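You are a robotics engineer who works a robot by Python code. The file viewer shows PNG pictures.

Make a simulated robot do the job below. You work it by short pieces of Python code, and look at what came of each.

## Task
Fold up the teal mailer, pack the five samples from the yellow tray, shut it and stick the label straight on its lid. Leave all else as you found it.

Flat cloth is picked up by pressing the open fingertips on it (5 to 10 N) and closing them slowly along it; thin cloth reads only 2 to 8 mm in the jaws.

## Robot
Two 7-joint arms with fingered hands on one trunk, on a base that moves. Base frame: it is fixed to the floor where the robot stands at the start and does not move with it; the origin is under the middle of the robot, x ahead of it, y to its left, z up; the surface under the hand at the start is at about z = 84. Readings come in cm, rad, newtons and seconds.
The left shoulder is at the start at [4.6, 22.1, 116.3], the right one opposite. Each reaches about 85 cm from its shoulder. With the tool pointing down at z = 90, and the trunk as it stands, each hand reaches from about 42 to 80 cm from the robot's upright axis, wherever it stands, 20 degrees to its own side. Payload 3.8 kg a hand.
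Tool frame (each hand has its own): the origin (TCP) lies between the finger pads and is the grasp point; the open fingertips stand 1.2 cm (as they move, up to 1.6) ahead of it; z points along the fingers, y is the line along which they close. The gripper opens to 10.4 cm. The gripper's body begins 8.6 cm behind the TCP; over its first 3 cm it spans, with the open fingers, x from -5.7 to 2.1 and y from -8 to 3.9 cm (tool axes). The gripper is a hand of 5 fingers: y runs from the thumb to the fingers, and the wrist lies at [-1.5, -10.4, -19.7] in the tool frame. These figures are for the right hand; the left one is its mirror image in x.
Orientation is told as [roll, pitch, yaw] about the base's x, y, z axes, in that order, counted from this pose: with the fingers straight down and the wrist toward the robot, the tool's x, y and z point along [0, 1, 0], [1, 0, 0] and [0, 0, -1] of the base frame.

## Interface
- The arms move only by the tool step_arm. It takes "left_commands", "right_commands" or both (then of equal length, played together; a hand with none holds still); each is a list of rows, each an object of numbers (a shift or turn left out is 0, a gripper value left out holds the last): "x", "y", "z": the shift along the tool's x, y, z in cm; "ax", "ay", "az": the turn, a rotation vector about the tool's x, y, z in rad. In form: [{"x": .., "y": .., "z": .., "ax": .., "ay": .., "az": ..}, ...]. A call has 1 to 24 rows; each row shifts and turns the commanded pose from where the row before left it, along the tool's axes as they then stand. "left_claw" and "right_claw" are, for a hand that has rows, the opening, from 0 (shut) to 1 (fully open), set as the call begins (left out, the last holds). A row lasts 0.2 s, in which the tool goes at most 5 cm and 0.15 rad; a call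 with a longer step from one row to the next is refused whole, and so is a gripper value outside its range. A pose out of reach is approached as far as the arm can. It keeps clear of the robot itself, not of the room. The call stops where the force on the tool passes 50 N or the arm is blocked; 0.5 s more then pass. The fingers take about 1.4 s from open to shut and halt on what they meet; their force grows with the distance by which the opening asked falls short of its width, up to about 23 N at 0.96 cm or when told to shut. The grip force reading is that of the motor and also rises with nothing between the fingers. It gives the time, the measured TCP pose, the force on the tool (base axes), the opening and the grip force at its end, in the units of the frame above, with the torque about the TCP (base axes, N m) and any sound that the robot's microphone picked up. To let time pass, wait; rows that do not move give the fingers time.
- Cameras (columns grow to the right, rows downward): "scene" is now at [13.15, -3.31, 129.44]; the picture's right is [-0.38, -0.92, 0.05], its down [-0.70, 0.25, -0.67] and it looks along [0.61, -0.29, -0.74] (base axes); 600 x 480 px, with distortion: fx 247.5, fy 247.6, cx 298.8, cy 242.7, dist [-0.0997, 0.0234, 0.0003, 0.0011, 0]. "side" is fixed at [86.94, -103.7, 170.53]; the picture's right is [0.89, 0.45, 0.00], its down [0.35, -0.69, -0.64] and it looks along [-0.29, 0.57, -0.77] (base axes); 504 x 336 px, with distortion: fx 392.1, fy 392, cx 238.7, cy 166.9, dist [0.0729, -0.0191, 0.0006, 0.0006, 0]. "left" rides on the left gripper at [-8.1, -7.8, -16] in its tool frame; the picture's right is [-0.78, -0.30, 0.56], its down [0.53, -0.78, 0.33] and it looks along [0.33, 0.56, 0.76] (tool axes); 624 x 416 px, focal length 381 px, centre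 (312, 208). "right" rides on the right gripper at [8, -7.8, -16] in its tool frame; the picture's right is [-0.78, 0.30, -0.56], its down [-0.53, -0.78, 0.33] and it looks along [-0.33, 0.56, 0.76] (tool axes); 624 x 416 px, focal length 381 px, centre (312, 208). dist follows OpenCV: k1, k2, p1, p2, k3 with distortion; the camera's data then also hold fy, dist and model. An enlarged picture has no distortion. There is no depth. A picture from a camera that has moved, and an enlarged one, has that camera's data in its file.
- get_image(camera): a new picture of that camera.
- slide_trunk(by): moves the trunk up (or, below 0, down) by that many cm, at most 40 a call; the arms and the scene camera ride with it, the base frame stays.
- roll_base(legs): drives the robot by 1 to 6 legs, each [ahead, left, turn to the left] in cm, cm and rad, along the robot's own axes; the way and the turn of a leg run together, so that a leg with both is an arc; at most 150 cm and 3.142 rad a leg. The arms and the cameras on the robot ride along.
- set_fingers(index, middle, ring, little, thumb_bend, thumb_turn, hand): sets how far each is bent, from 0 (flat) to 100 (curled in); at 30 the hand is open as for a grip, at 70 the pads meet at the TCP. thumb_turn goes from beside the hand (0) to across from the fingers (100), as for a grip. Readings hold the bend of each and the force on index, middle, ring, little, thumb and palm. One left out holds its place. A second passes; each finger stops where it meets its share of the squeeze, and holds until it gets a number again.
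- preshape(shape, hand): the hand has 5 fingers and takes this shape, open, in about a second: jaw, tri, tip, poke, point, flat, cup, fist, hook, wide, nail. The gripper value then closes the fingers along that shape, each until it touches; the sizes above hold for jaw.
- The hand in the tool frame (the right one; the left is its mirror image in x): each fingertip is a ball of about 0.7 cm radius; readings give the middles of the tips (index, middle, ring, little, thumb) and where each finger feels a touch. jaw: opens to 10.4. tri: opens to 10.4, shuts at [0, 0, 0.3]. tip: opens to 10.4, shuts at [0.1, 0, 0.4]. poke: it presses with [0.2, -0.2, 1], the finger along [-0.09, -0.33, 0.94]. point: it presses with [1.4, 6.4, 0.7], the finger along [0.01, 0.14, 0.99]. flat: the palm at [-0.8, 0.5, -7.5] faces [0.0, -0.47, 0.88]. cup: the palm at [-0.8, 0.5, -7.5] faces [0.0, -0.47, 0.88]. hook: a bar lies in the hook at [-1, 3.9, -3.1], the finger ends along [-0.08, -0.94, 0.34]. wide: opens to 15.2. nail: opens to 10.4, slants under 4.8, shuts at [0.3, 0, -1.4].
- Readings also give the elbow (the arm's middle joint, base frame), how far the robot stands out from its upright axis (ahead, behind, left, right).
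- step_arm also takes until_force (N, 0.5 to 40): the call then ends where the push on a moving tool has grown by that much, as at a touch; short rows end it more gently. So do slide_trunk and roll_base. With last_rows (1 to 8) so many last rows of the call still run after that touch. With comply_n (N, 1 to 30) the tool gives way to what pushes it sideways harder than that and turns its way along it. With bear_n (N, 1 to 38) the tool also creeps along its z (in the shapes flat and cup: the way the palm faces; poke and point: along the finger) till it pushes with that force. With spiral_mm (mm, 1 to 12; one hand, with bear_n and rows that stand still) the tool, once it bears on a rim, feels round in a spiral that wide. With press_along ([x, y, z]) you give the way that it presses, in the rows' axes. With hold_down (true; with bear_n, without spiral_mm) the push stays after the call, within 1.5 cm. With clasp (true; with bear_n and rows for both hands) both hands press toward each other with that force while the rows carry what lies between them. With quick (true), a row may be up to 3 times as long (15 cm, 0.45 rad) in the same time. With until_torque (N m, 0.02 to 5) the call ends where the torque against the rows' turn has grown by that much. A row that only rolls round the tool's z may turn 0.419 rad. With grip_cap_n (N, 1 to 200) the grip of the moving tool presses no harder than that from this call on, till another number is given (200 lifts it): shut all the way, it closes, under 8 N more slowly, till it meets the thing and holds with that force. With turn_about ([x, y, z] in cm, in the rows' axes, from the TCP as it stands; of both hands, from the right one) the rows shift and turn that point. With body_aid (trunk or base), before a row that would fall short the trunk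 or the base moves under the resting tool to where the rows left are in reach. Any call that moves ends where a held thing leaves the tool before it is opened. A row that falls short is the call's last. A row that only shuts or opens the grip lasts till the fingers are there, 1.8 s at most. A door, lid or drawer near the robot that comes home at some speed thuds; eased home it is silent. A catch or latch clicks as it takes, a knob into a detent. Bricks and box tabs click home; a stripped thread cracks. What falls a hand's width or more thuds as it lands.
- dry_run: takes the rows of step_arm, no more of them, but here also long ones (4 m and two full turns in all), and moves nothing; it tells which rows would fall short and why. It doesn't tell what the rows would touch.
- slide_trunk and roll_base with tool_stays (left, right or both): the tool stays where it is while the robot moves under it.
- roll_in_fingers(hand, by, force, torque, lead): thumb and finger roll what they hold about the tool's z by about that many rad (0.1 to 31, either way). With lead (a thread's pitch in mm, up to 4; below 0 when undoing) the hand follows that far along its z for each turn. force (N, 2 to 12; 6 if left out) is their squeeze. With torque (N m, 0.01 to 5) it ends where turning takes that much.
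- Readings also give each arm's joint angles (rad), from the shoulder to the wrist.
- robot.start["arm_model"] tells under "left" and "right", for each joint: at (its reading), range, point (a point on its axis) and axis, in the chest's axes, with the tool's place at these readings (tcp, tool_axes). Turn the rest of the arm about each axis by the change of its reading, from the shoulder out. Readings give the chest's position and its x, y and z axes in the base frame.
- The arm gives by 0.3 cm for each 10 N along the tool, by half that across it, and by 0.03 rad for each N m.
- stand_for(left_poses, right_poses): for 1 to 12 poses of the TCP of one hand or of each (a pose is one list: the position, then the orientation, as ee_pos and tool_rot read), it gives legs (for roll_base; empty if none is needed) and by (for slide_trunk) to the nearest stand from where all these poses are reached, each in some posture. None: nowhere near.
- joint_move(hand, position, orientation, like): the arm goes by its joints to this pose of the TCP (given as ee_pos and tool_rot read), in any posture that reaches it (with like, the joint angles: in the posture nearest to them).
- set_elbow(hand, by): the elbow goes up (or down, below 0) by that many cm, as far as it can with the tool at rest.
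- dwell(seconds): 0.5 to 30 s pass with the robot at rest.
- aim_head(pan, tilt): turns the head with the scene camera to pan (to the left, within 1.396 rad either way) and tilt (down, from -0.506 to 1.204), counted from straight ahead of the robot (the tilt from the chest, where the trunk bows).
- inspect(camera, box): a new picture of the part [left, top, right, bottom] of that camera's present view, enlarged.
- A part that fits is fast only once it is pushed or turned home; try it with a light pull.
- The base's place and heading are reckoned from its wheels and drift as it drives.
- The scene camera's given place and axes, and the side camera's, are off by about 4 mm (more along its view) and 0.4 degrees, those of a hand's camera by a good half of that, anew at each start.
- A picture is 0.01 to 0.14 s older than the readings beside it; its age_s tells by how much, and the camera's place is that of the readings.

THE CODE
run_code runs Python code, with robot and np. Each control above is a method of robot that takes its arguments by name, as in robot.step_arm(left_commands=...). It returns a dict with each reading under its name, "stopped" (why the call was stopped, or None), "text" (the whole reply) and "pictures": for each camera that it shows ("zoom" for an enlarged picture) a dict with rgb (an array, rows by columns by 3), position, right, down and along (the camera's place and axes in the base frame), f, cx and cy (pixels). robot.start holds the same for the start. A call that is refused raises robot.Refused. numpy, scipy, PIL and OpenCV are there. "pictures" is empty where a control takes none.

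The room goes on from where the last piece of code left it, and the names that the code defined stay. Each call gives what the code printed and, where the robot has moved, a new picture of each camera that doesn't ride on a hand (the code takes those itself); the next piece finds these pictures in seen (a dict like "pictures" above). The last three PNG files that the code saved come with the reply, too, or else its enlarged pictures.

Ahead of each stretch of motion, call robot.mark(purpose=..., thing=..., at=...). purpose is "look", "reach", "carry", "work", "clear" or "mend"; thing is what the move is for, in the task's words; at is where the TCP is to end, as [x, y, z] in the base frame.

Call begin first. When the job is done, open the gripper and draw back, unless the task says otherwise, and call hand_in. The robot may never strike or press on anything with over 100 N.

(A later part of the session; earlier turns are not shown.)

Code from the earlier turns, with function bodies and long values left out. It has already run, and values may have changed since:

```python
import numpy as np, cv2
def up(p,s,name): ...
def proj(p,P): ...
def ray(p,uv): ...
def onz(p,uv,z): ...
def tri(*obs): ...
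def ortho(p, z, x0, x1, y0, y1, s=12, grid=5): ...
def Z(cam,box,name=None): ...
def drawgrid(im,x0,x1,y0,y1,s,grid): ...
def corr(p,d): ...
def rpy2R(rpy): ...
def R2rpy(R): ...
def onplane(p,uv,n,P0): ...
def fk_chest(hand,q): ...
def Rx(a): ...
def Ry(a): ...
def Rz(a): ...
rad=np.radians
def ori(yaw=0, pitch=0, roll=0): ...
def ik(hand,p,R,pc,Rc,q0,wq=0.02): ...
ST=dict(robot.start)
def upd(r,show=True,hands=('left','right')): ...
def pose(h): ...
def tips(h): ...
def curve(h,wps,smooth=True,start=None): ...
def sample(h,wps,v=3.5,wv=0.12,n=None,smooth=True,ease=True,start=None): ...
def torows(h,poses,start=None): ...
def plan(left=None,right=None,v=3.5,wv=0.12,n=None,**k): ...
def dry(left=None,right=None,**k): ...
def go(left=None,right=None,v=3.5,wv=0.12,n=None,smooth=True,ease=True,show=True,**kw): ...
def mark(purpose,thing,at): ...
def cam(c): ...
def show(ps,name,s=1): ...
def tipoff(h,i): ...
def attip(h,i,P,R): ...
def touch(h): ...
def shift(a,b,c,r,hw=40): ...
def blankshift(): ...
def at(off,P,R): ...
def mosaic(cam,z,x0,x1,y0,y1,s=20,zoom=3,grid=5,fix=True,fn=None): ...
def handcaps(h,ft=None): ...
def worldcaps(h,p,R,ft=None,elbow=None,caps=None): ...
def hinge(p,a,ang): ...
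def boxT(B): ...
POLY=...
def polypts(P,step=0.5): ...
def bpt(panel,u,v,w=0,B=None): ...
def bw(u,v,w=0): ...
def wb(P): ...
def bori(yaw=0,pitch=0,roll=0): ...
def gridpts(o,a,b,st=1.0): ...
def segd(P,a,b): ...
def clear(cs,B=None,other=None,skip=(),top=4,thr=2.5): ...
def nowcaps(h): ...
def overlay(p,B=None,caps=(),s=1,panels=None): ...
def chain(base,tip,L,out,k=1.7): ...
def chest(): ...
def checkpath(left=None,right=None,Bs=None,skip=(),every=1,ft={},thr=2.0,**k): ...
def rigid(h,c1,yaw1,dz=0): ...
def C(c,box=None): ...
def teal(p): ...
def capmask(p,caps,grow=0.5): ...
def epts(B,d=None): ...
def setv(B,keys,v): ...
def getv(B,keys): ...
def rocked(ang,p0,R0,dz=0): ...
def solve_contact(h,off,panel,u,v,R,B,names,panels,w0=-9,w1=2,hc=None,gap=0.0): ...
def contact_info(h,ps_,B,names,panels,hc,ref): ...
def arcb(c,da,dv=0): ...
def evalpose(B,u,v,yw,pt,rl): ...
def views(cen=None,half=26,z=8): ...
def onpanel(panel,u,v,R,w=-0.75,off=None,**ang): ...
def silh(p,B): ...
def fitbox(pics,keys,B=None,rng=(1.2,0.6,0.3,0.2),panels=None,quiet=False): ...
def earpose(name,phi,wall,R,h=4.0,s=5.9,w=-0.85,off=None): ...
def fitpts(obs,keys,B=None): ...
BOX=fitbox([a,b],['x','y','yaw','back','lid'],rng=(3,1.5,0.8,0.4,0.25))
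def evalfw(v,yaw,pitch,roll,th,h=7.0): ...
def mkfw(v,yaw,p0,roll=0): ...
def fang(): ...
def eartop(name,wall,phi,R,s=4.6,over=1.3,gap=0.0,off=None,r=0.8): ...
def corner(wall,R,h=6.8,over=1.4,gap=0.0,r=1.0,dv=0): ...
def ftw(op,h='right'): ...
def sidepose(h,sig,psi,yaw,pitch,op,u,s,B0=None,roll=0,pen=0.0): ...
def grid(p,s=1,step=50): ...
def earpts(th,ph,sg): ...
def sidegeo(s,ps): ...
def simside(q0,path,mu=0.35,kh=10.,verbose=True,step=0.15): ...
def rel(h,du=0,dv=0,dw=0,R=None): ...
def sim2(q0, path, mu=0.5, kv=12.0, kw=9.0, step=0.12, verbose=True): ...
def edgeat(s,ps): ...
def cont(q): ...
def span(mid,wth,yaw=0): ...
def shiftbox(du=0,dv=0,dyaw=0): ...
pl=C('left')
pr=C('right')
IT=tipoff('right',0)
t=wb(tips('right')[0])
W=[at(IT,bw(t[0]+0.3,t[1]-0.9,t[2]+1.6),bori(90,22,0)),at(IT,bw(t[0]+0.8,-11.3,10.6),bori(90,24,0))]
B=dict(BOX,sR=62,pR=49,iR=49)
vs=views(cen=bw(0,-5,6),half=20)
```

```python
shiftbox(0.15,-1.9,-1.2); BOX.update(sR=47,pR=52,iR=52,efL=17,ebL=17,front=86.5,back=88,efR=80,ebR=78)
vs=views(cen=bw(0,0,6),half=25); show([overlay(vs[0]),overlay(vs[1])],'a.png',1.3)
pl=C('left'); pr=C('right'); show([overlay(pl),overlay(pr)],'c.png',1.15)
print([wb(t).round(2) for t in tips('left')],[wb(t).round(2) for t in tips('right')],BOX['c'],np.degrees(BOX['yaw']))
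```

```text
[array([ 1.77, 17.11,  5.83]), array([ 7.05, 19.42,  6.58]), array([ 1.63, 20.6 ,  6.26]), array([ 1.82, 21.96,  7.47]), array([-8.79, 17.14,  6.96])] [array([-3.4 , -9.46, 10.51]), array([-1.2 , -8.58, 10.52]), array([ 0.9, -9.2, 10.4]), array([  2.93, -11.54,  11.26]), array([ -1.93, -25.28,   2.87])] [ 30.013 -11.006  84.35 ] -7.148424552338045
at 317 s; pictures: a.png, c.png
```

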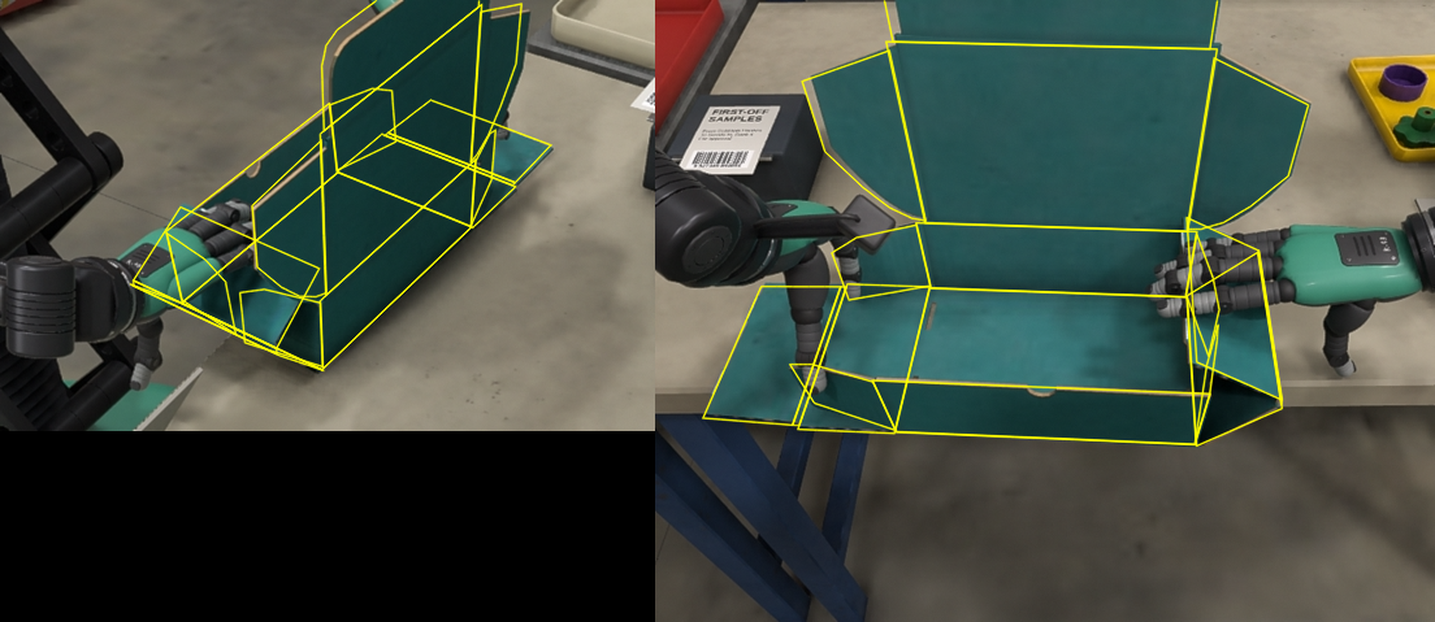

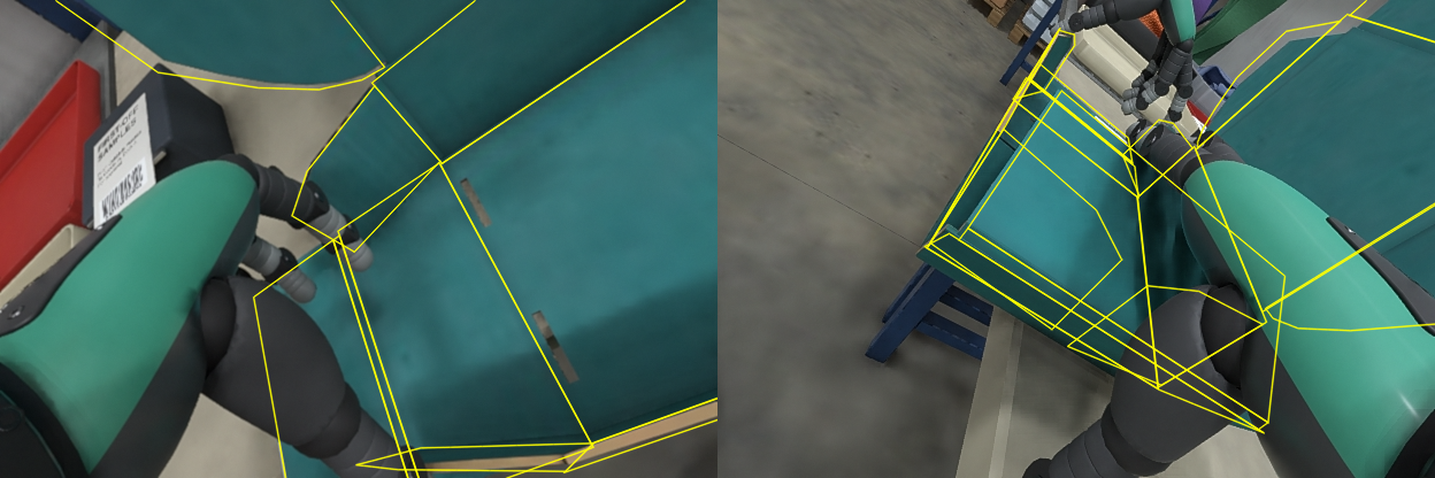

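```python
BOX['back']=86.5
W=[at(IT,bw(-3.2,-10.3,13.0),bori(90,25,0)),at(IT,bw(-3.0,-13,15.7),bori(90,26,0)),at(IT,bw(-2.6,-18.5,15.6),bori(90,28,0))]
checkpath(right=W,v=2,thr=2.0,skip=('iR',))
r=go(right=W,v=2); print(touch('right'),[wb(t).round(1) for t in tips('right')],ST['left_finger forces'])
B=dict(BOX,sR=52,pR=32,iR=32)
vs=views(cen=bw(0,-3,8),half=24); show([overlay(vs[0],B),overlay(vs[1],B)],'a.png',1.3)
pl=C('left'); pr=C('right'); show([overlay(pl,B),overlay(pr,B)],'c.png',1.15)
```

```text
t 319.4 stopped: stopped in row 7 (left hand): the held thing left the tool; the commanded pose is now the measured one {'left_touch': [None, None, None, None, [-0.38, -6.76, -0.51]], "right joints allow a turn about the tool's z of": [1.047, -1.745], 'stopped in row 7 (left hand)': 'the held thing left the tool; the commanded pose is now the measured one'}
  right [25.62, -36.03, 93.67] [ -0.2 -27.9  82.8] F [0.0, -0.2, 0.6] w 16.22 ff [0.0, 0.0, 0.0, 0.1, 0.0, 0.0] elb [ -8. -56. 108.]
  off target right [0.21 0.4  0.09]
None [array([ -2.3, -18.1,  15.5]), array([ -0.1, -17.2,  15.3]), array([  2.1, -17.9,  15.8]), array([  4. , -20.4,  15.8]), array([ -1.3, -33.4,   6.8])] [0.0, 0.1, 0.1, 0.0, 0.8, 0.1]
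at 320 s; pictures: scene, side, a.png, c.png
```

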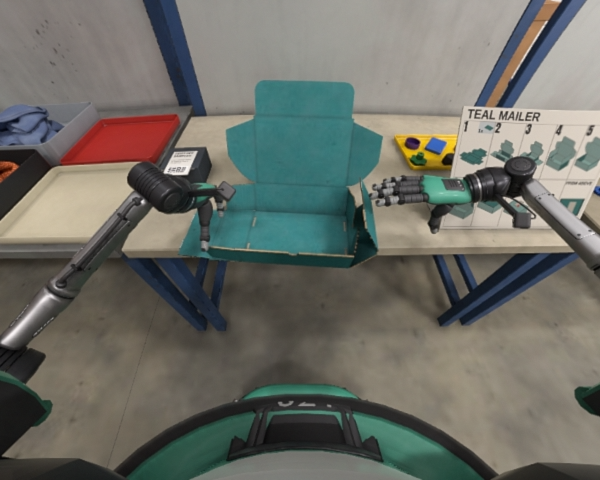

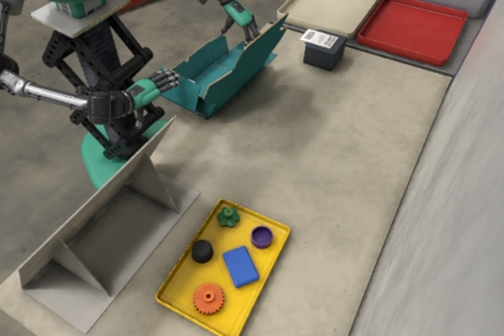

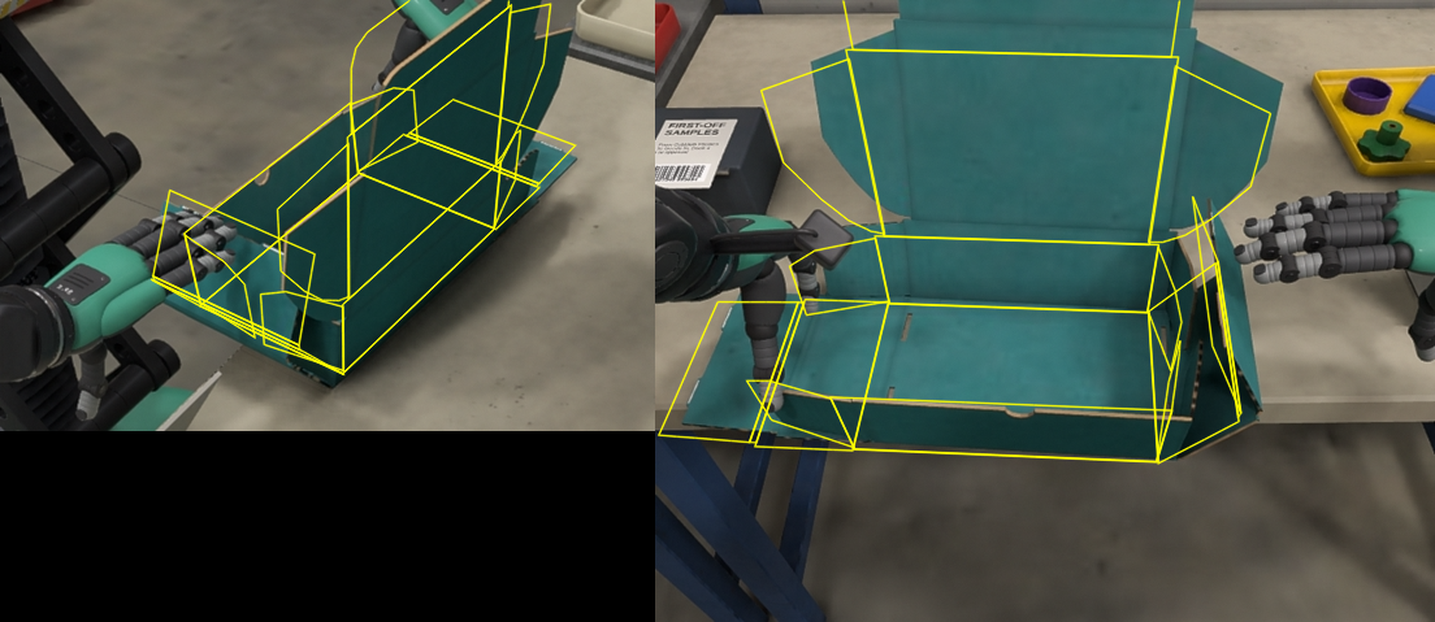

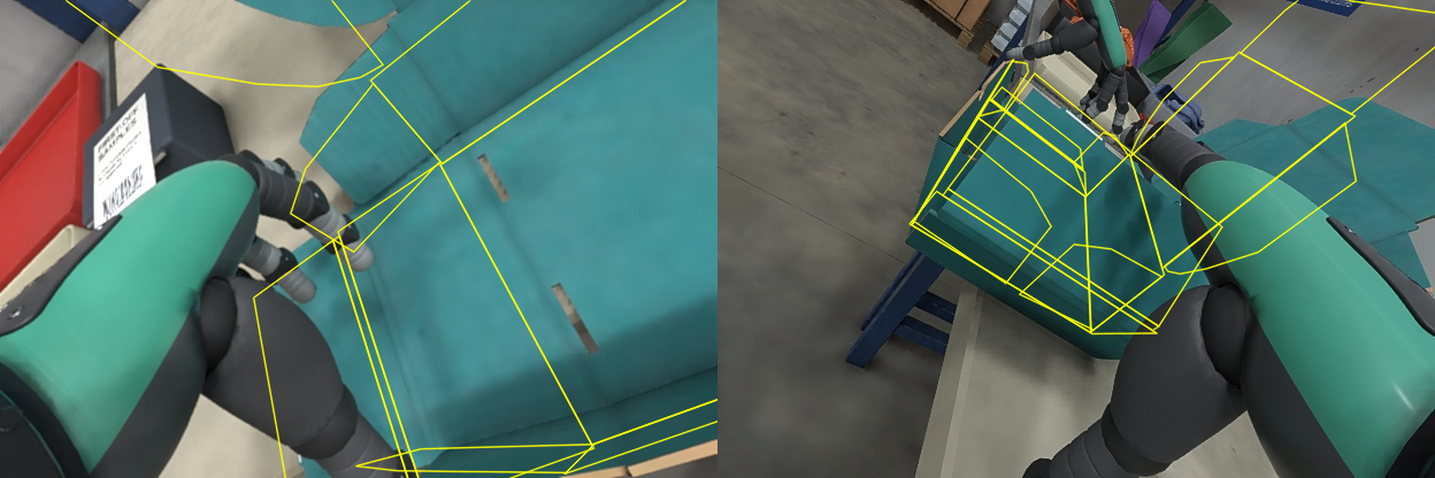

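```python
shiftbox(0.3,-1.2,-0.4); BOX.update(sR=50,pR=31,iR=31,efL=12,ebL=1,front=80,back=69,efR=79,ebR=75)
vs=views(cen=bw(0,0,8),half=26); show([overlay(vs[0]),overlay(vs[1])],'a.png',1.3)
pl=C('left'); pr=C('right'); show([overlay(pl),overlay(pr)],'c.png',1.15)
print([wb(t).round(2) for t in tips('left')],BOX['c'],np.degrees(BOX['yaw']))
```

```text
[array([ 1.46, 18.45,  5.76]), array([ 6.91, 21.05,  6.52]), array([ 1.29, 21.93,  6.2 ]), array([ 1.47, 23.29,  7.4 ]), array([-9.24, 18.59,  6.83])] [ 30.162 -12.234  84.35 ] -7.548424552338044
at 320 s; pictures: a.png, c.png
```

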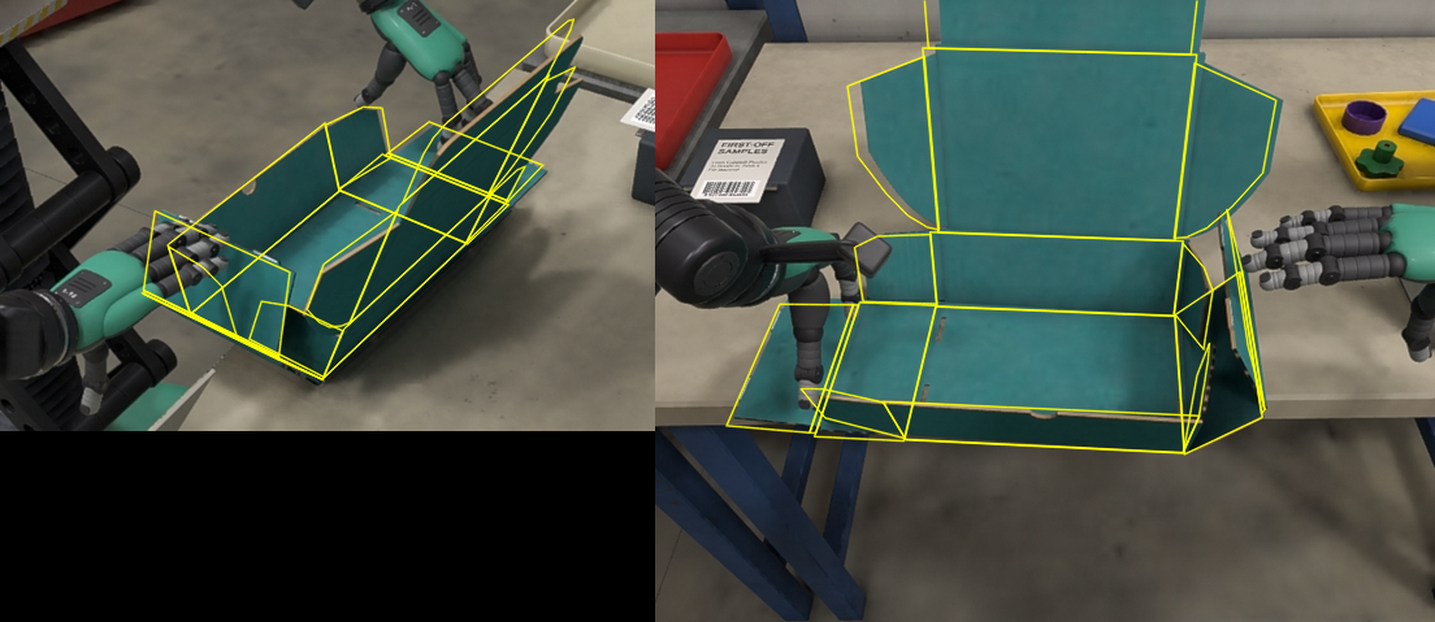

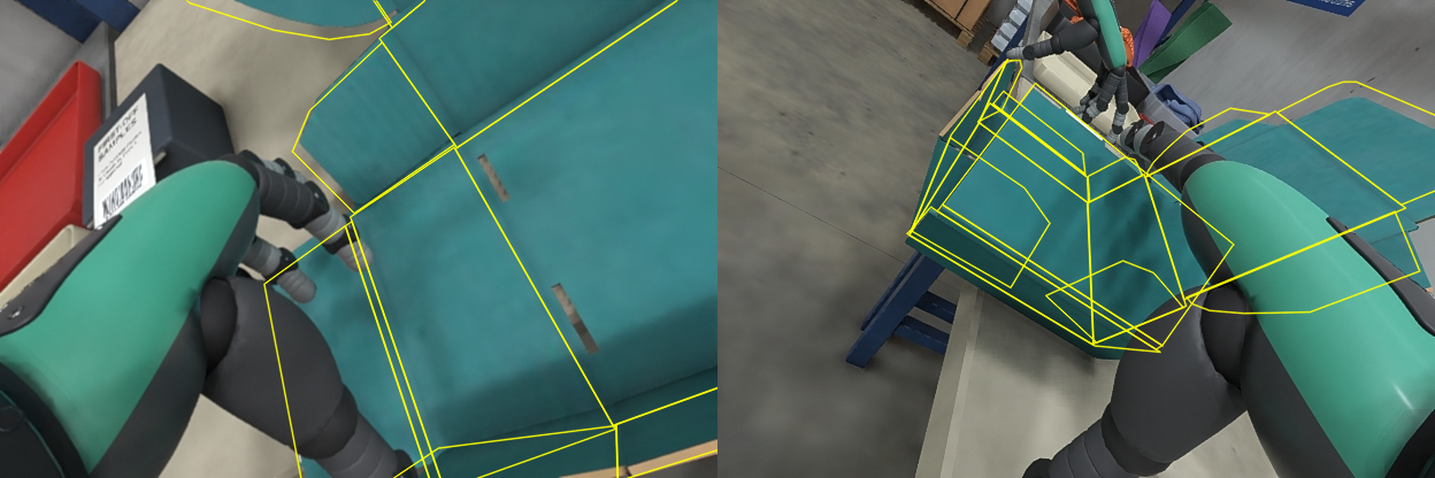

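```python
shiftbox(0.1,-0.25,-0.25); BOX.update(front=77.5,back=67)
LC=nowcaps('left'); pc,Rc=chest(); ftH=ftw(4.7); hcH=handcaps('right',ftH)
for yaw in(25,35,45):
  for tc in((0.6,-3.5),(0.3,-2)):
    p,R=bw(*tc,1.0),bori(yaw,0,0)
    q,e,el,wr=ik('right',p,R,pc,Rc,np.array(ST['right_joint angles']))
    print(yaw,tc,round(e,1),q.round(1),clear(worldcaps('right',p,R,elbow=el,caps=hcH),dict(BOX,front=93,back=92),other=LC,skip=('base','table'),thr=4),[wb(p+R@t)[:2].round(1) for t in ftH[[0,1,4]]])
```

```text
25 (0.6, -3.5) 0.0 [ 0.6  0.4 -0.8  1.8  0.4 -1.3  0.5] [(0.6, 'f3a', 'back'), (1.4, 'f3a', 'lid'), (3.1, 'forearm', 'iR'), (3.3, 'tha', 'front')] [array([ 3.1, -1.7]), array([ 3.8, -3.2]), array([-2.3, -4.8])]
25 (0.3, -2) 0.0 [ 0.7  0.4 -0.9  1.7  0.4 -1.3  0.5] [(0.9, 'f3a', 'back'), (1.6, 'f3a', 'lid'), (3.0, 'tha', 'front'), (3.6, 'forearm', 'iR')] [array([ 2.8, -0.2]), array([ 3.5, -1.7]), array([-2.6, -3.3])]
35 (0.6, -3.5) 0.0 [ 0.6  0.4 -0.8  1.7  0.5 -1.2  0.3] [(0.4, 'f3a', 'back'), (1.1, 'f3a', 'lid'), (2.2, 'wrist', 'iR'), (3.5, 'tha', 'front')] [array([ 2.8, -1.3]), array([ 3.7, -2.7]), array([-2. , -5.3])]
35 (0.3, -2) 0.0 [ 0.6  0.4 -0.8  1.7  0.5 -1.2  0.3] [(0.7, 'f3a', 'back'), (1.3, 'f3a', 'lid'), (2.8, 'forearm', 'iR'), (3.2, 'tha', 'front')] [array([2.5, 0.2]), array([ 3.4, -1.2]), array([-2.3, -3.8])]
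45 (0.6, -3.5) 0.0 [ 0.7  0.4 -0.8  1.7  0.7 -1.1  0.1] [(0.3, 'f3a', 'back'), (0.9, 'f3a', 'lid'), (1.6, 'wrist', 'iR'), (3.7, 'tha', 'front')] [array([ 2.3, -0.9]), array([ 3.5, -2.1]), array([-1.6, -5.7])]
45 (0.3, -2) 0.0 [ 0.7  0.4 -0.8  1.7  0.6 -1.2  0.1] [(0.6, 'f3a', 'back'), (1.2, 'f3a', 'lid'), (2.1, 'forearm', 'iR'), (3.4, 'tha', 'front')] [array([2. , 0.6]), array([ 3.2, -0.6]), array([-1.9, -4.2])]
at 320 s; pictures: none, as the robot has not moved
```

```python
W=[(bw(-1.3,-22.5,15.5),bori(78,18,0)),(bw(-1.0,-14,18.2),bori(58,8,0)),(bw(-0.4,-5.5,13.5),bori(36,2,0)),(bw(-0.1,-3,5),bori(25,0,0)),(bw(-0.1,-3,1.5),bori(25,0,0))]
checkpath(right=W,v=3.5,thr=1.5,skip=('base','table'),ft={'right':ftw(7)})
r=dry(right=W,v=3.5)
if 'short' not in r['text']:
    mark('mend','base of the teal mailer',bw(-0.1,-3,1.0))
    r=go(right=W,v=3.5,right_claw=0.31)
    r=upd(robot.step_arm(right_commands=[{}]*4,bear_n=24,hold_down=True),hands=('right',))
    print([wb(t).round(1) for t in tips('right')],[wb(t).round(2) for t in tips('left')],ST['left_finger forces'])
    vs=views(cen=bw(0,0,8),half=26); show([overlay(vs[0]),overlay(vs[1])],'a.png',1.3)
    pl=C('left'); pr=C('right'); show([overlay(pl),overlay(pr)],'c.png',1.15)
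```

```text
15 rows: every row is in reach
right fingertips at the last pose, as now bent (base frame): [[38.3, -11.7, 87.9], [39.6, -13.6, 87.3], [39.9, -15.9, 88.1], [38.3, -18.3, 89.3], [21.7, -18.0, 87.3]]
t 324.1 stopped: None {"right joints allow a turn about the tool's z of": [1.396, -2.443]}
  right [29.49, -15.3, 85.78] [-0.2 -0.1 17.4] F [0.9, 0.4, -0.1] w 4.68 ff [0.1, 0.0, 0.0, 0.0, 0.0, 0.0] elb [  0. -46. 104.]
t 325.5 stopped: None {'left_mean force': [-0.07, -0.01, 0.09], 'right_mean force': [-0.78, -1.24, 15.7], 'right_still pressing with': 24, 'right_touch': [[1.01, 3.19, 1.13], None, None, None, [0.33, -3.64, 1.15]], "right joints allow a turn about the tool's z of": [1.396, -2.269]}
  right [29.82, -15.27, 85.49] [ 0.  -0.1 17.5] F [-1.2, -2.9, 23.0] w 4.82 ff [10.5, 0.1, 0.0, 0.1, 12.7, 0.1] elb [  0. -46. 104.]
[array([ 2.3, -1.1,  0.7]), array([ 3.3, -2.4,  0.9]), array([ 3.9, -4. ,  1.2]), array([ 4.8, -5.2,  2.4]), array([-2.9, -4.2,  0.8])] [array([ 1.08, 18.57,  5.94]), array([ 6.68, 20.5 ,  6.75]), array([ 0.89, 22.06,  6.37]), array([ 1.04, 23.42,  7.58]), array([-9.98, 18.82,  7.26])] [0.0, 0.1, 0.0, 0.0, 0.0, 0.0]
at 326 s; pictures: scene, side, a.png, c.png
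```

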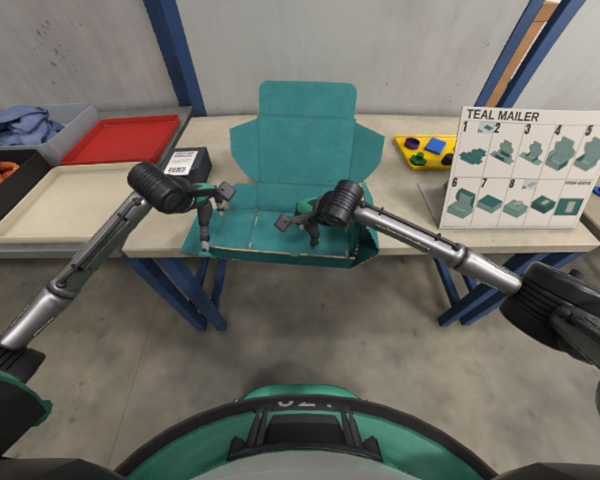

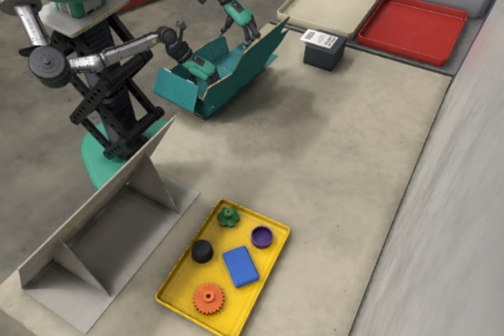

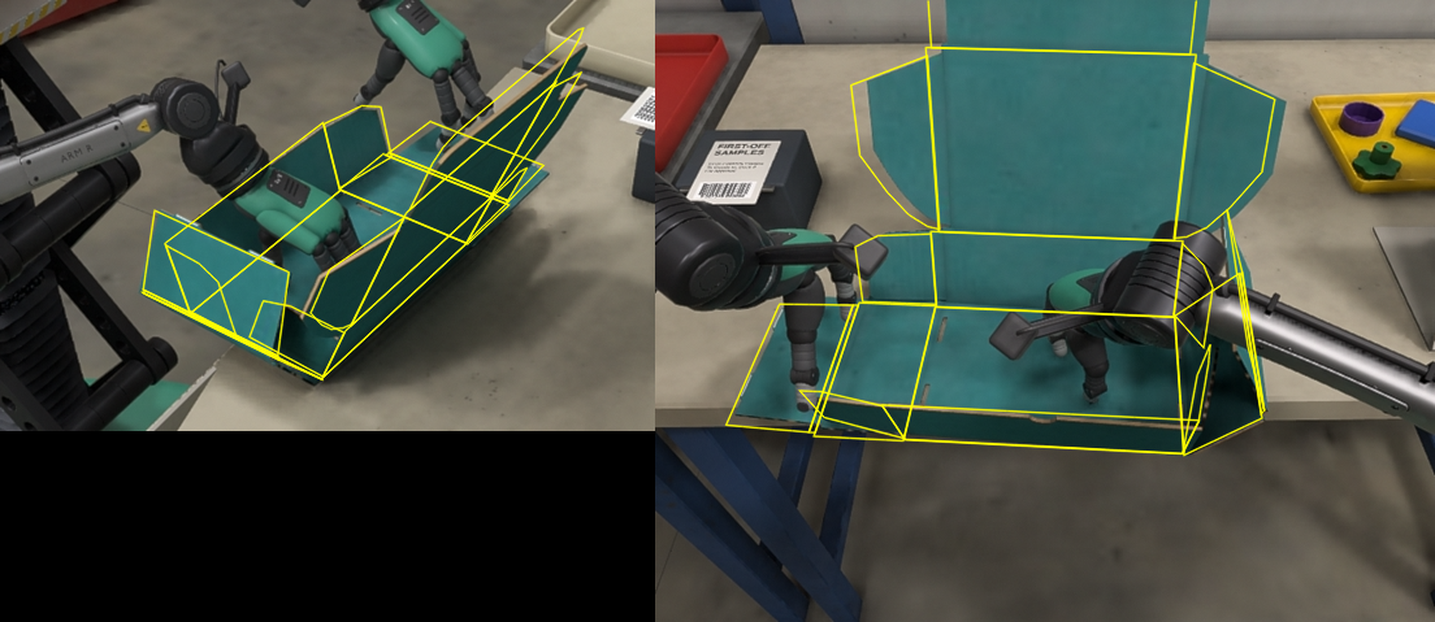

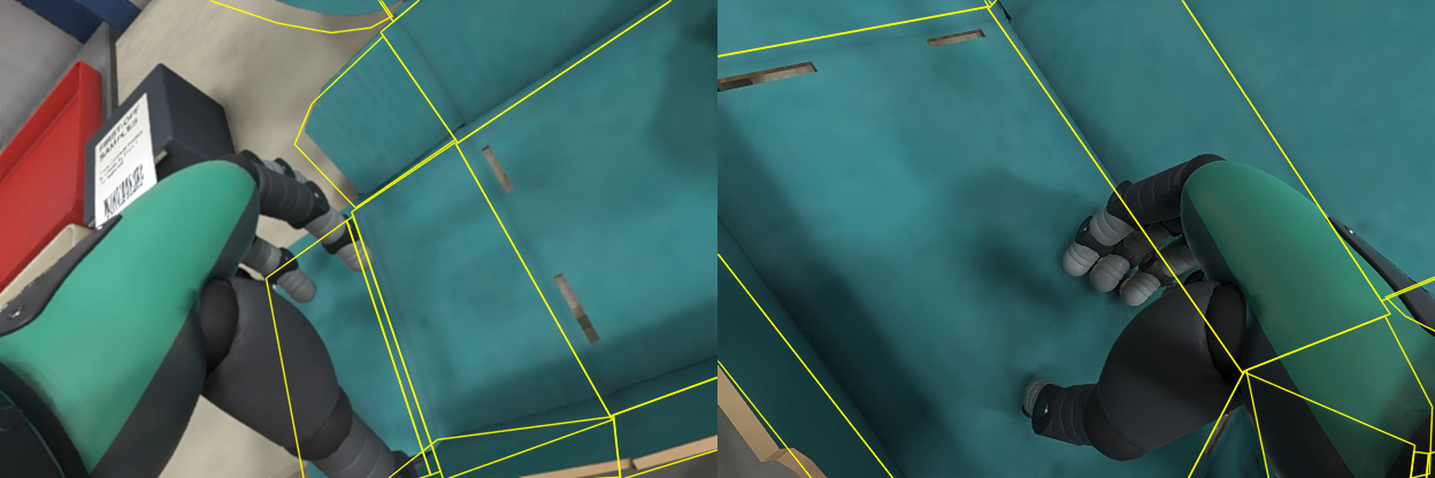

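```python
shiftbox(0.15,-0.3,-0.5); BOX.update(front=75,back=66,efL=3)
B=fitbox(vs,['x','y','yaw','back','front','sR','fR'],rng=(0.8,0.5,0.3,0.2))
show([overlay(vs[0],B),overlay(vs[1],B)],'a.png',1.3); show([overlay(pl,B),overlay(pr,B)],'c.png',1.15)
```

```text
{'x': 30.42, 'y': -13.07, 'yaw': -9.65, 'back': 65.2, 'front': 78.39, 'sR': 50.28, 'fR': 16.92} n 431 med 0.058
at 326 s; pictures: a.png, c.png
```

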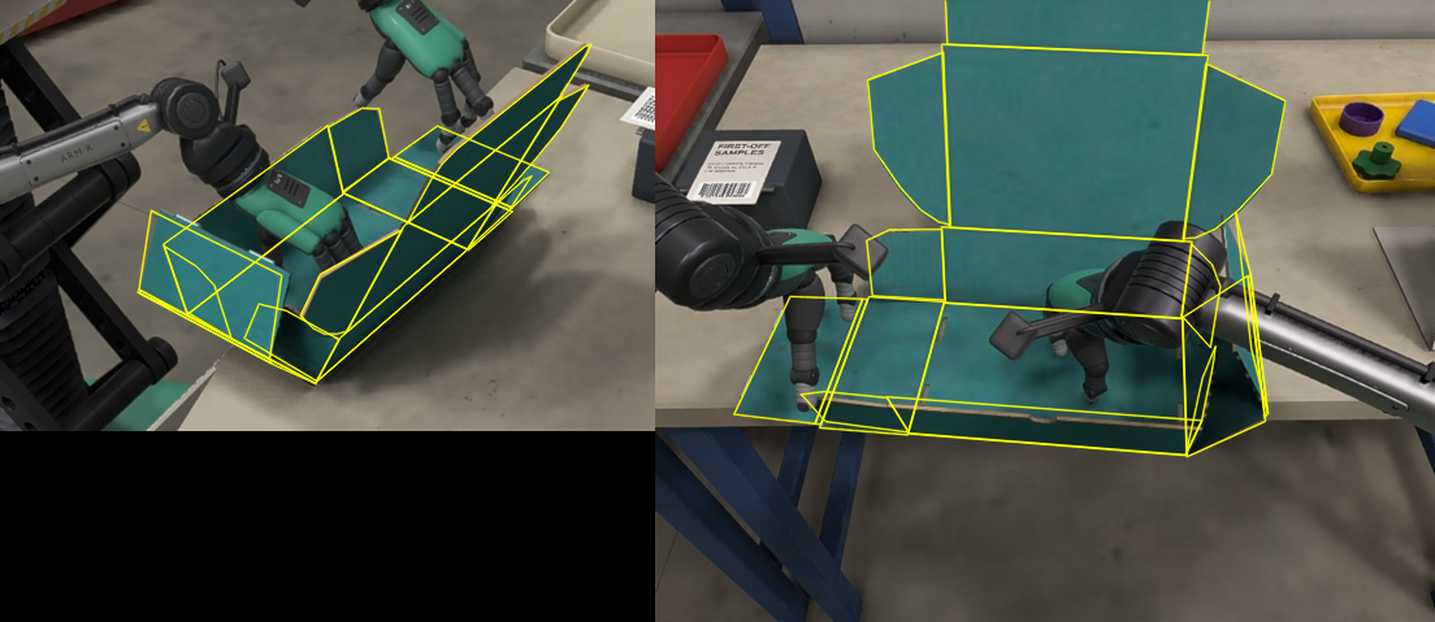

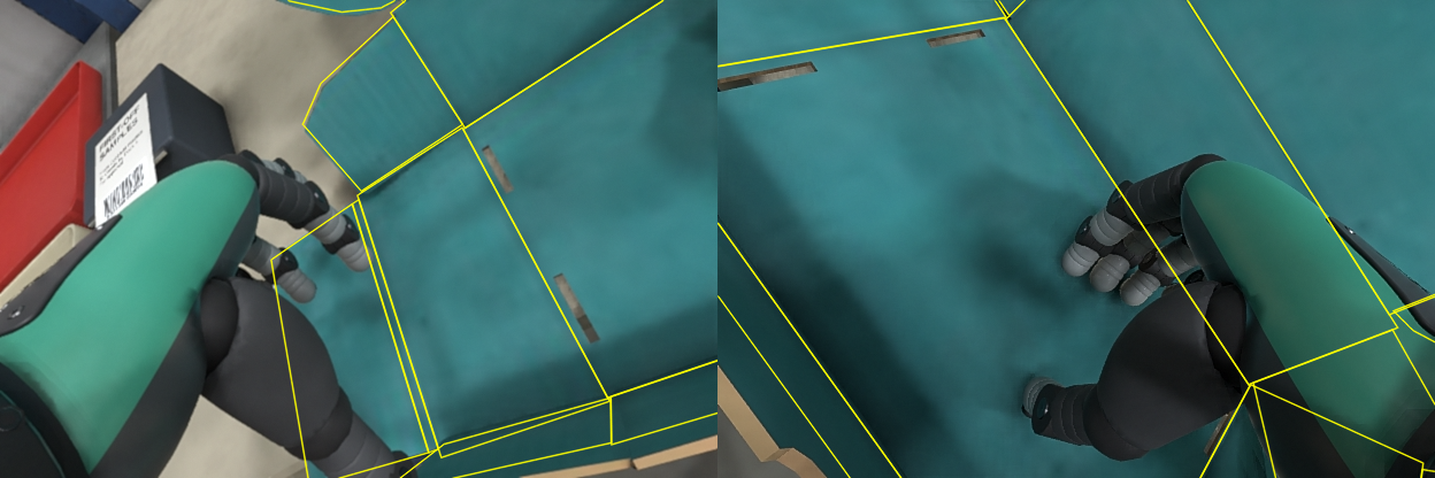

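```python
BOX.update(B); BOX.update(front=73,efL=2,pR=33,iR=33); BOX['yaw']=rad(-9.45)
mark('mend','left ears of the teal mailer',bw(2,16,6))
r=upd(robot.set_fingers(hand='left',middle=0,thumb_bend=0),hands=('left',))
MO=np.array([1.1,10.57,-1.89]); TO=np.array([0.1,-7.75,-0.7]); print(ST['left_fingertips'],ST['left_bend'])
def span2(th,wm,yaw):
    best=min(np.arange(-15,15,0.1),key=lambda pt:abs((bori(yaw,pt,0)@(MO-TO))[2]+th[2]-wm))
    return at(TO,bw(*th),bori(yaw,best,0))
W=[span2((-11.2,17.6,6.8),8.3,-3),span2((-8.5,17.3,6.9),8.5,-6),span2((-5.7,17.2,6.9),8.3,-6.5),span2((-5.6,17.2,6.9),7.15,-6.5)]
print([wb(p+R@MO).round(2) for p,R in W],[wb(t).round(2) for t in tips('left')])
checkpath(left=W,v=1.5,thr=1.0,skip=('efL',))
```

```text
t 327.6 stopped: None {'left_mean force': [-0.05, -0.32, 0.04], 'right_mean force': [-1.45, -2.1, 23.39], 'right_still pressing with': 24, 'right_touch': [[0.98, 3.41, 1.17], None, None, None, [0.33, -3.64, 1.17]]}
  left [30.96, 6.75, 90.7] [-0.1  0.6 -5.5] F [0.3, -0.3, 0.2] w 9.5 ff [0.0, 0.0, 0.0, 0.0, 0.0, 0.1] elb [ -3.  30. 102.]
[[-0.65, 3.17, 0.41], [1.07, 10.56, -2.06], [2.84, 3.11, -0.03], [4.19, 3.31, -1.24], [0.17, -7.85, -0.83]] [52.0, 0.0, 52.0, 52.0, 0.0, 97.0]
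[array([ 7.12, 17.64,  8.31]), array([ 9.79, 16.38,  8.51]), array([12.6 , 16.12,  8.31]), array([12.75, 16.12,  7.16])] [array([ 0.49, 19.21,  5.91]), array([ 7.77, 21.44,  8.29]), array([ 0.19, 22.69,  6.34]), array([ 0.31, 24.05,  7.55]), array([-10.55,  19.27,   7.27])]
4 left [(0.8, 'f1c', 'ebL'), (0.9, 'f1c', 'fL')]
5 left [(0.4, 'f1c', 'fL'), (0.9, 'f1c', 'ebL')]
6 left [(0.1, 'f1c', 'ebL'), (1.0, 'f1b', 'fL')]
at 328 s; pictures: scene, side
```

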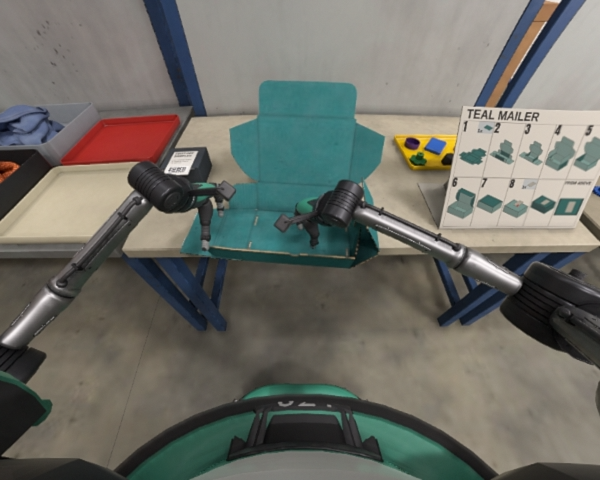

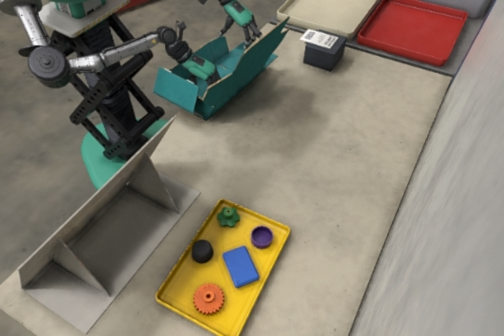

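```python
import inspect as _i
ps=[C('scene'),C('side'),C('left'),C('right')]
show(ps[:2],'a.png'); show(ps[2:],'b.png')
vs=views()
show(vs,'c.png')
```

```text
at 328 s; pictures: a.png, b.png, c.png
```

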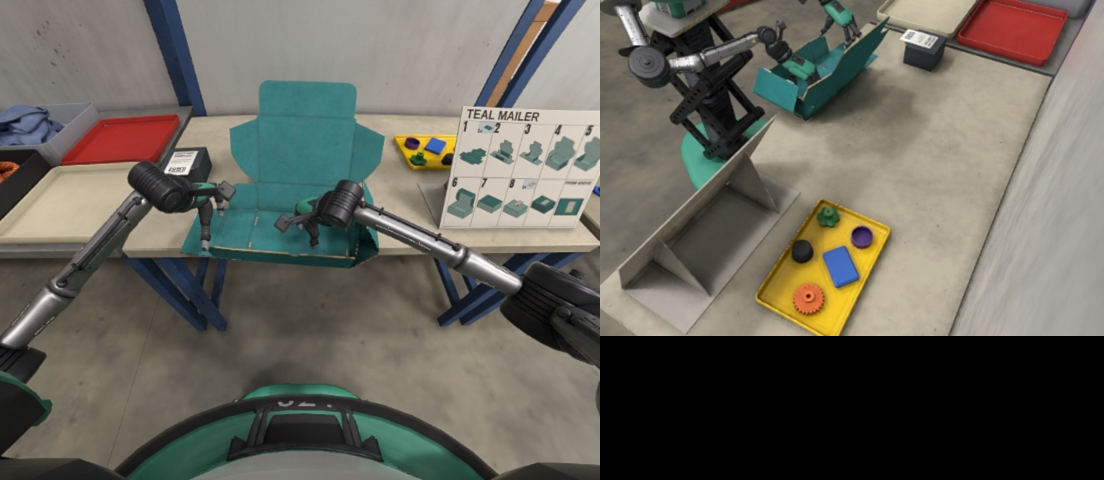

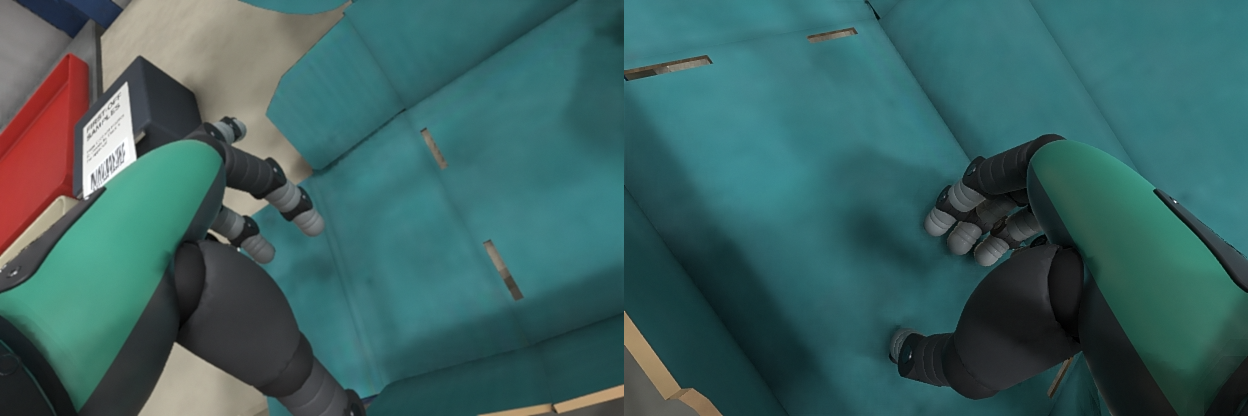

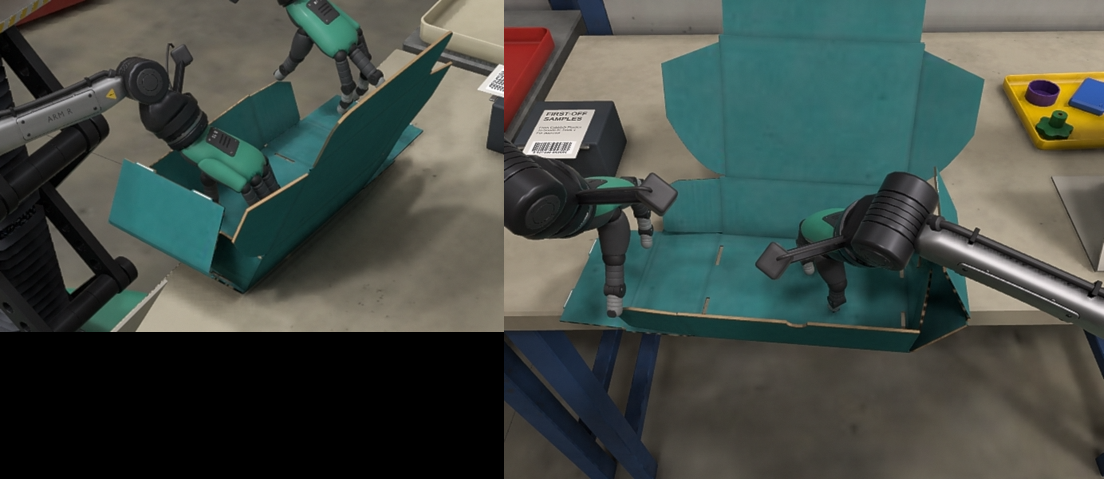

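```python
print([wb(t).round(2) for t in tips('left')])
for p,R in W: print(wb(p+R@TO).round(2), wb(p+R@MO).round(2))
checkpath(left=W,v=1.2,thr=0.6)
print(ST['right_force'],ST['right_finger forces'],ST.get('right_still pressing with'))
```

```text
[array([ 0.49, 19.21,  5.91]), array([ 7.77, 21.44,  8.29]), array([ 0.19, 22.69,  6.34]), array([ 0.31, 24.05,  7.55]), array([-10.55,  19.27,   7.27])]
[-11.2  17.6   6.8] [ 7.12 17.64  8.31]
[-8.5 17.3  6.9] [ 9.79 16.38  8.51]
[-5.7 17.2  6.9] [12.6  16.12  8.31]
[-5.6 17.2  6.9] [12.75 16.12  7.16]
0 left [(-0.4, 'thc', 'efL')]
1 left [(-0.4, 'thc', 'efL')]
2 left [(-0.4, 'thc', 'efL')]
3 left [(-0.7, 'thc', 'efL')]
4 left [(0.5, 'thc', 'efL')]
7 left [(0.4, 'f1c', 'fL')]
8 left [(0.1, 'f1c', 'ebL')]
[-0.9, -2.3, 23.3] [3.9, 0.0, 0.0, 0.1, 19.4, 0.0] 24
at 328 s; pictures: none, as the robot has not moved
```

```python
mark('work','teal mailer: hold front and back walls upright',W[-1][0])
r=go(left=W,v=1.2)
print([wb(t).round(2) for t in tips('left')], ST['right_force'])
vs=views(); show(vs,'c.png')
show([C('left'),C('right')],'b.png')
```

```text
t 329.9 stopped: None {'left_touch': [None, None, None, None, [-0.4, -6.52, -0.85]], 'right_still pressing with': 24, 'right_touch': [[1.07, 3.41, 1.23], None, None, None, [0.35, -3.55, 1.12]], "left joints allow a turn about the tool's z of": [2.269, -1.222]}
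  left [35.04, 2.63, 90.2] [ -0.2   2.7 -16.2] F [-2.6, 0.9, 1.2] w 8.9 ff [0.1, 0.1, 0.1, 0.1, 1.4, 0.0] elb [  1.  26. 102.]
[array([ 5.03, 15.23,  5.29]), array([12.68, 16.07,  7.41]), array([ 5.4 , 18.7 ,  5.73]), array([ 5.81, 20.02,  6.92]), array([-5.26, 17.18,  6.58])] [-1.2, -0.9, 21.9]
at 330 s; pictures: scene, side, c.png, b.png
```

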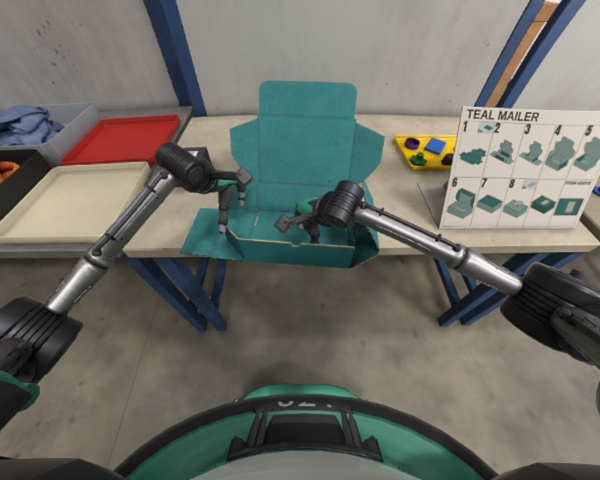

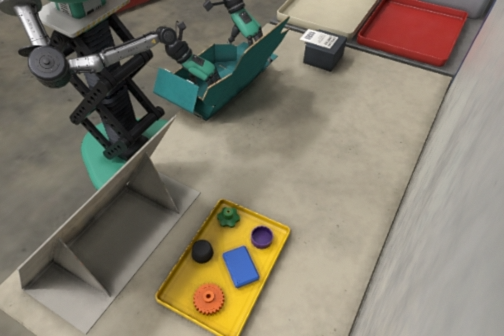

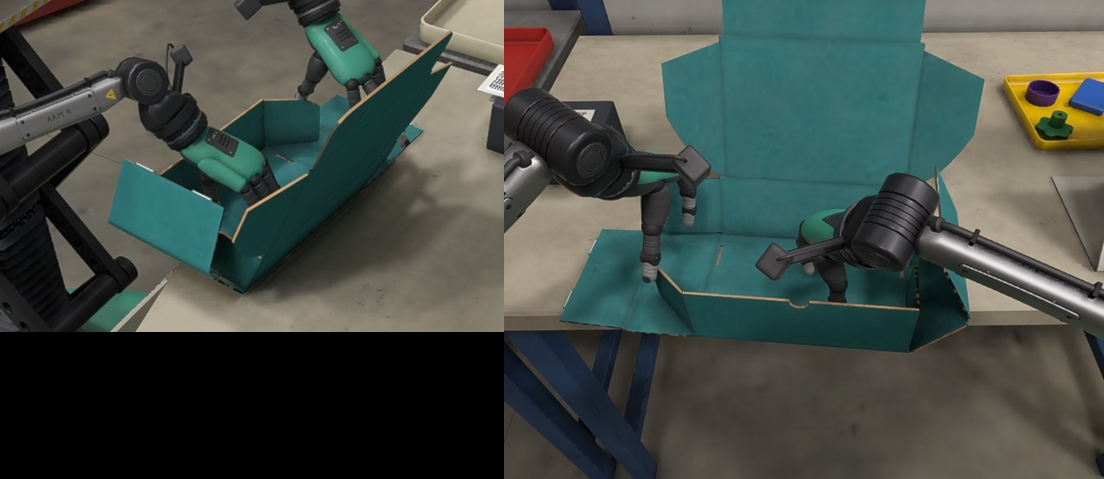

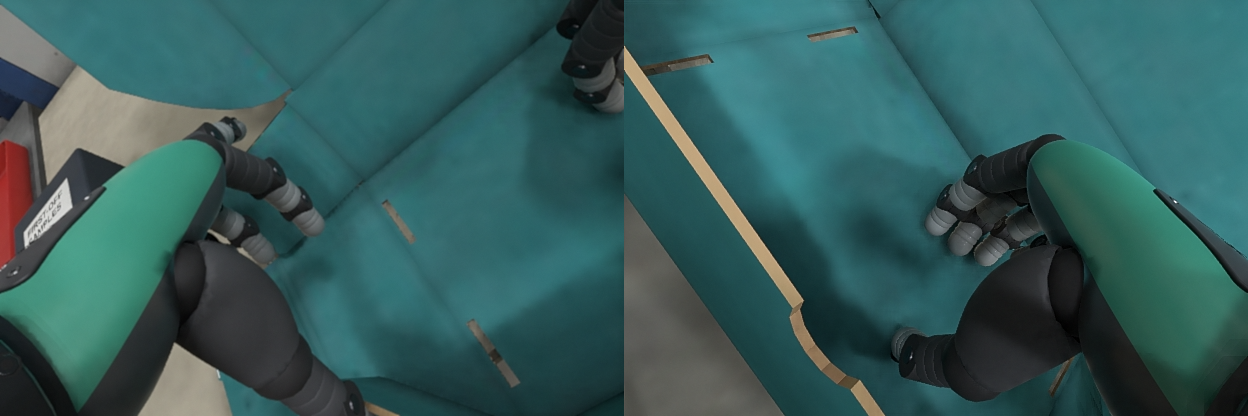

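```python
pics=views()+[C('left'),C('right')]
B=fitbox(pics,['x','y','yaw','front','back','efL','ebL','sR'],B=dict(BOX,front=90,efL=42))
print(B['_cnt'])
show([overlay(pics[0],B,s=1.5),overlay(pics[1],B,s=1.5)],'c.png')
z=views(bw(8,16,6),half=10); show([overlay(z[0],B,s=1.3),overlay(z[1],B,s=1.3)],'b.png')
print(POLY['ebL'],POLY['fL'])
```

```text
{'x': 30.39, 'y': -13.05, 'yaw': -9.65, 'front': 95.87, 'back': 65.19, 'efL': 43.66, 'ebL': -2.11, 'sR': 50.14} n 460 med 0.064
{'base': 82, 'front': 67, 'back': 32, 'lid': 2, 'tuck': 30, 'efL': 7, 'ebL': 17, 'sL': 19, 'pL': 0, 'iL': 54, 'fL': 46, 'efR': 5, 'ebR': 0, 'sR': 36, 'pR': 19, 'iR': 20, 'fR': 24}
[(8.7, 12.62), (8.7, 20.55), (14.75, 20.55), (16.0, 18.05), (16.35, 12.62)] [(16.85, 11.7), (17.1, 12.9), (18.2, 14.7), (20.3, 16.6), (23.75, 18.93), (29.85, 18.93), (32.4, 11.7)]
at 330 s; pictures: c.png, b.png
```

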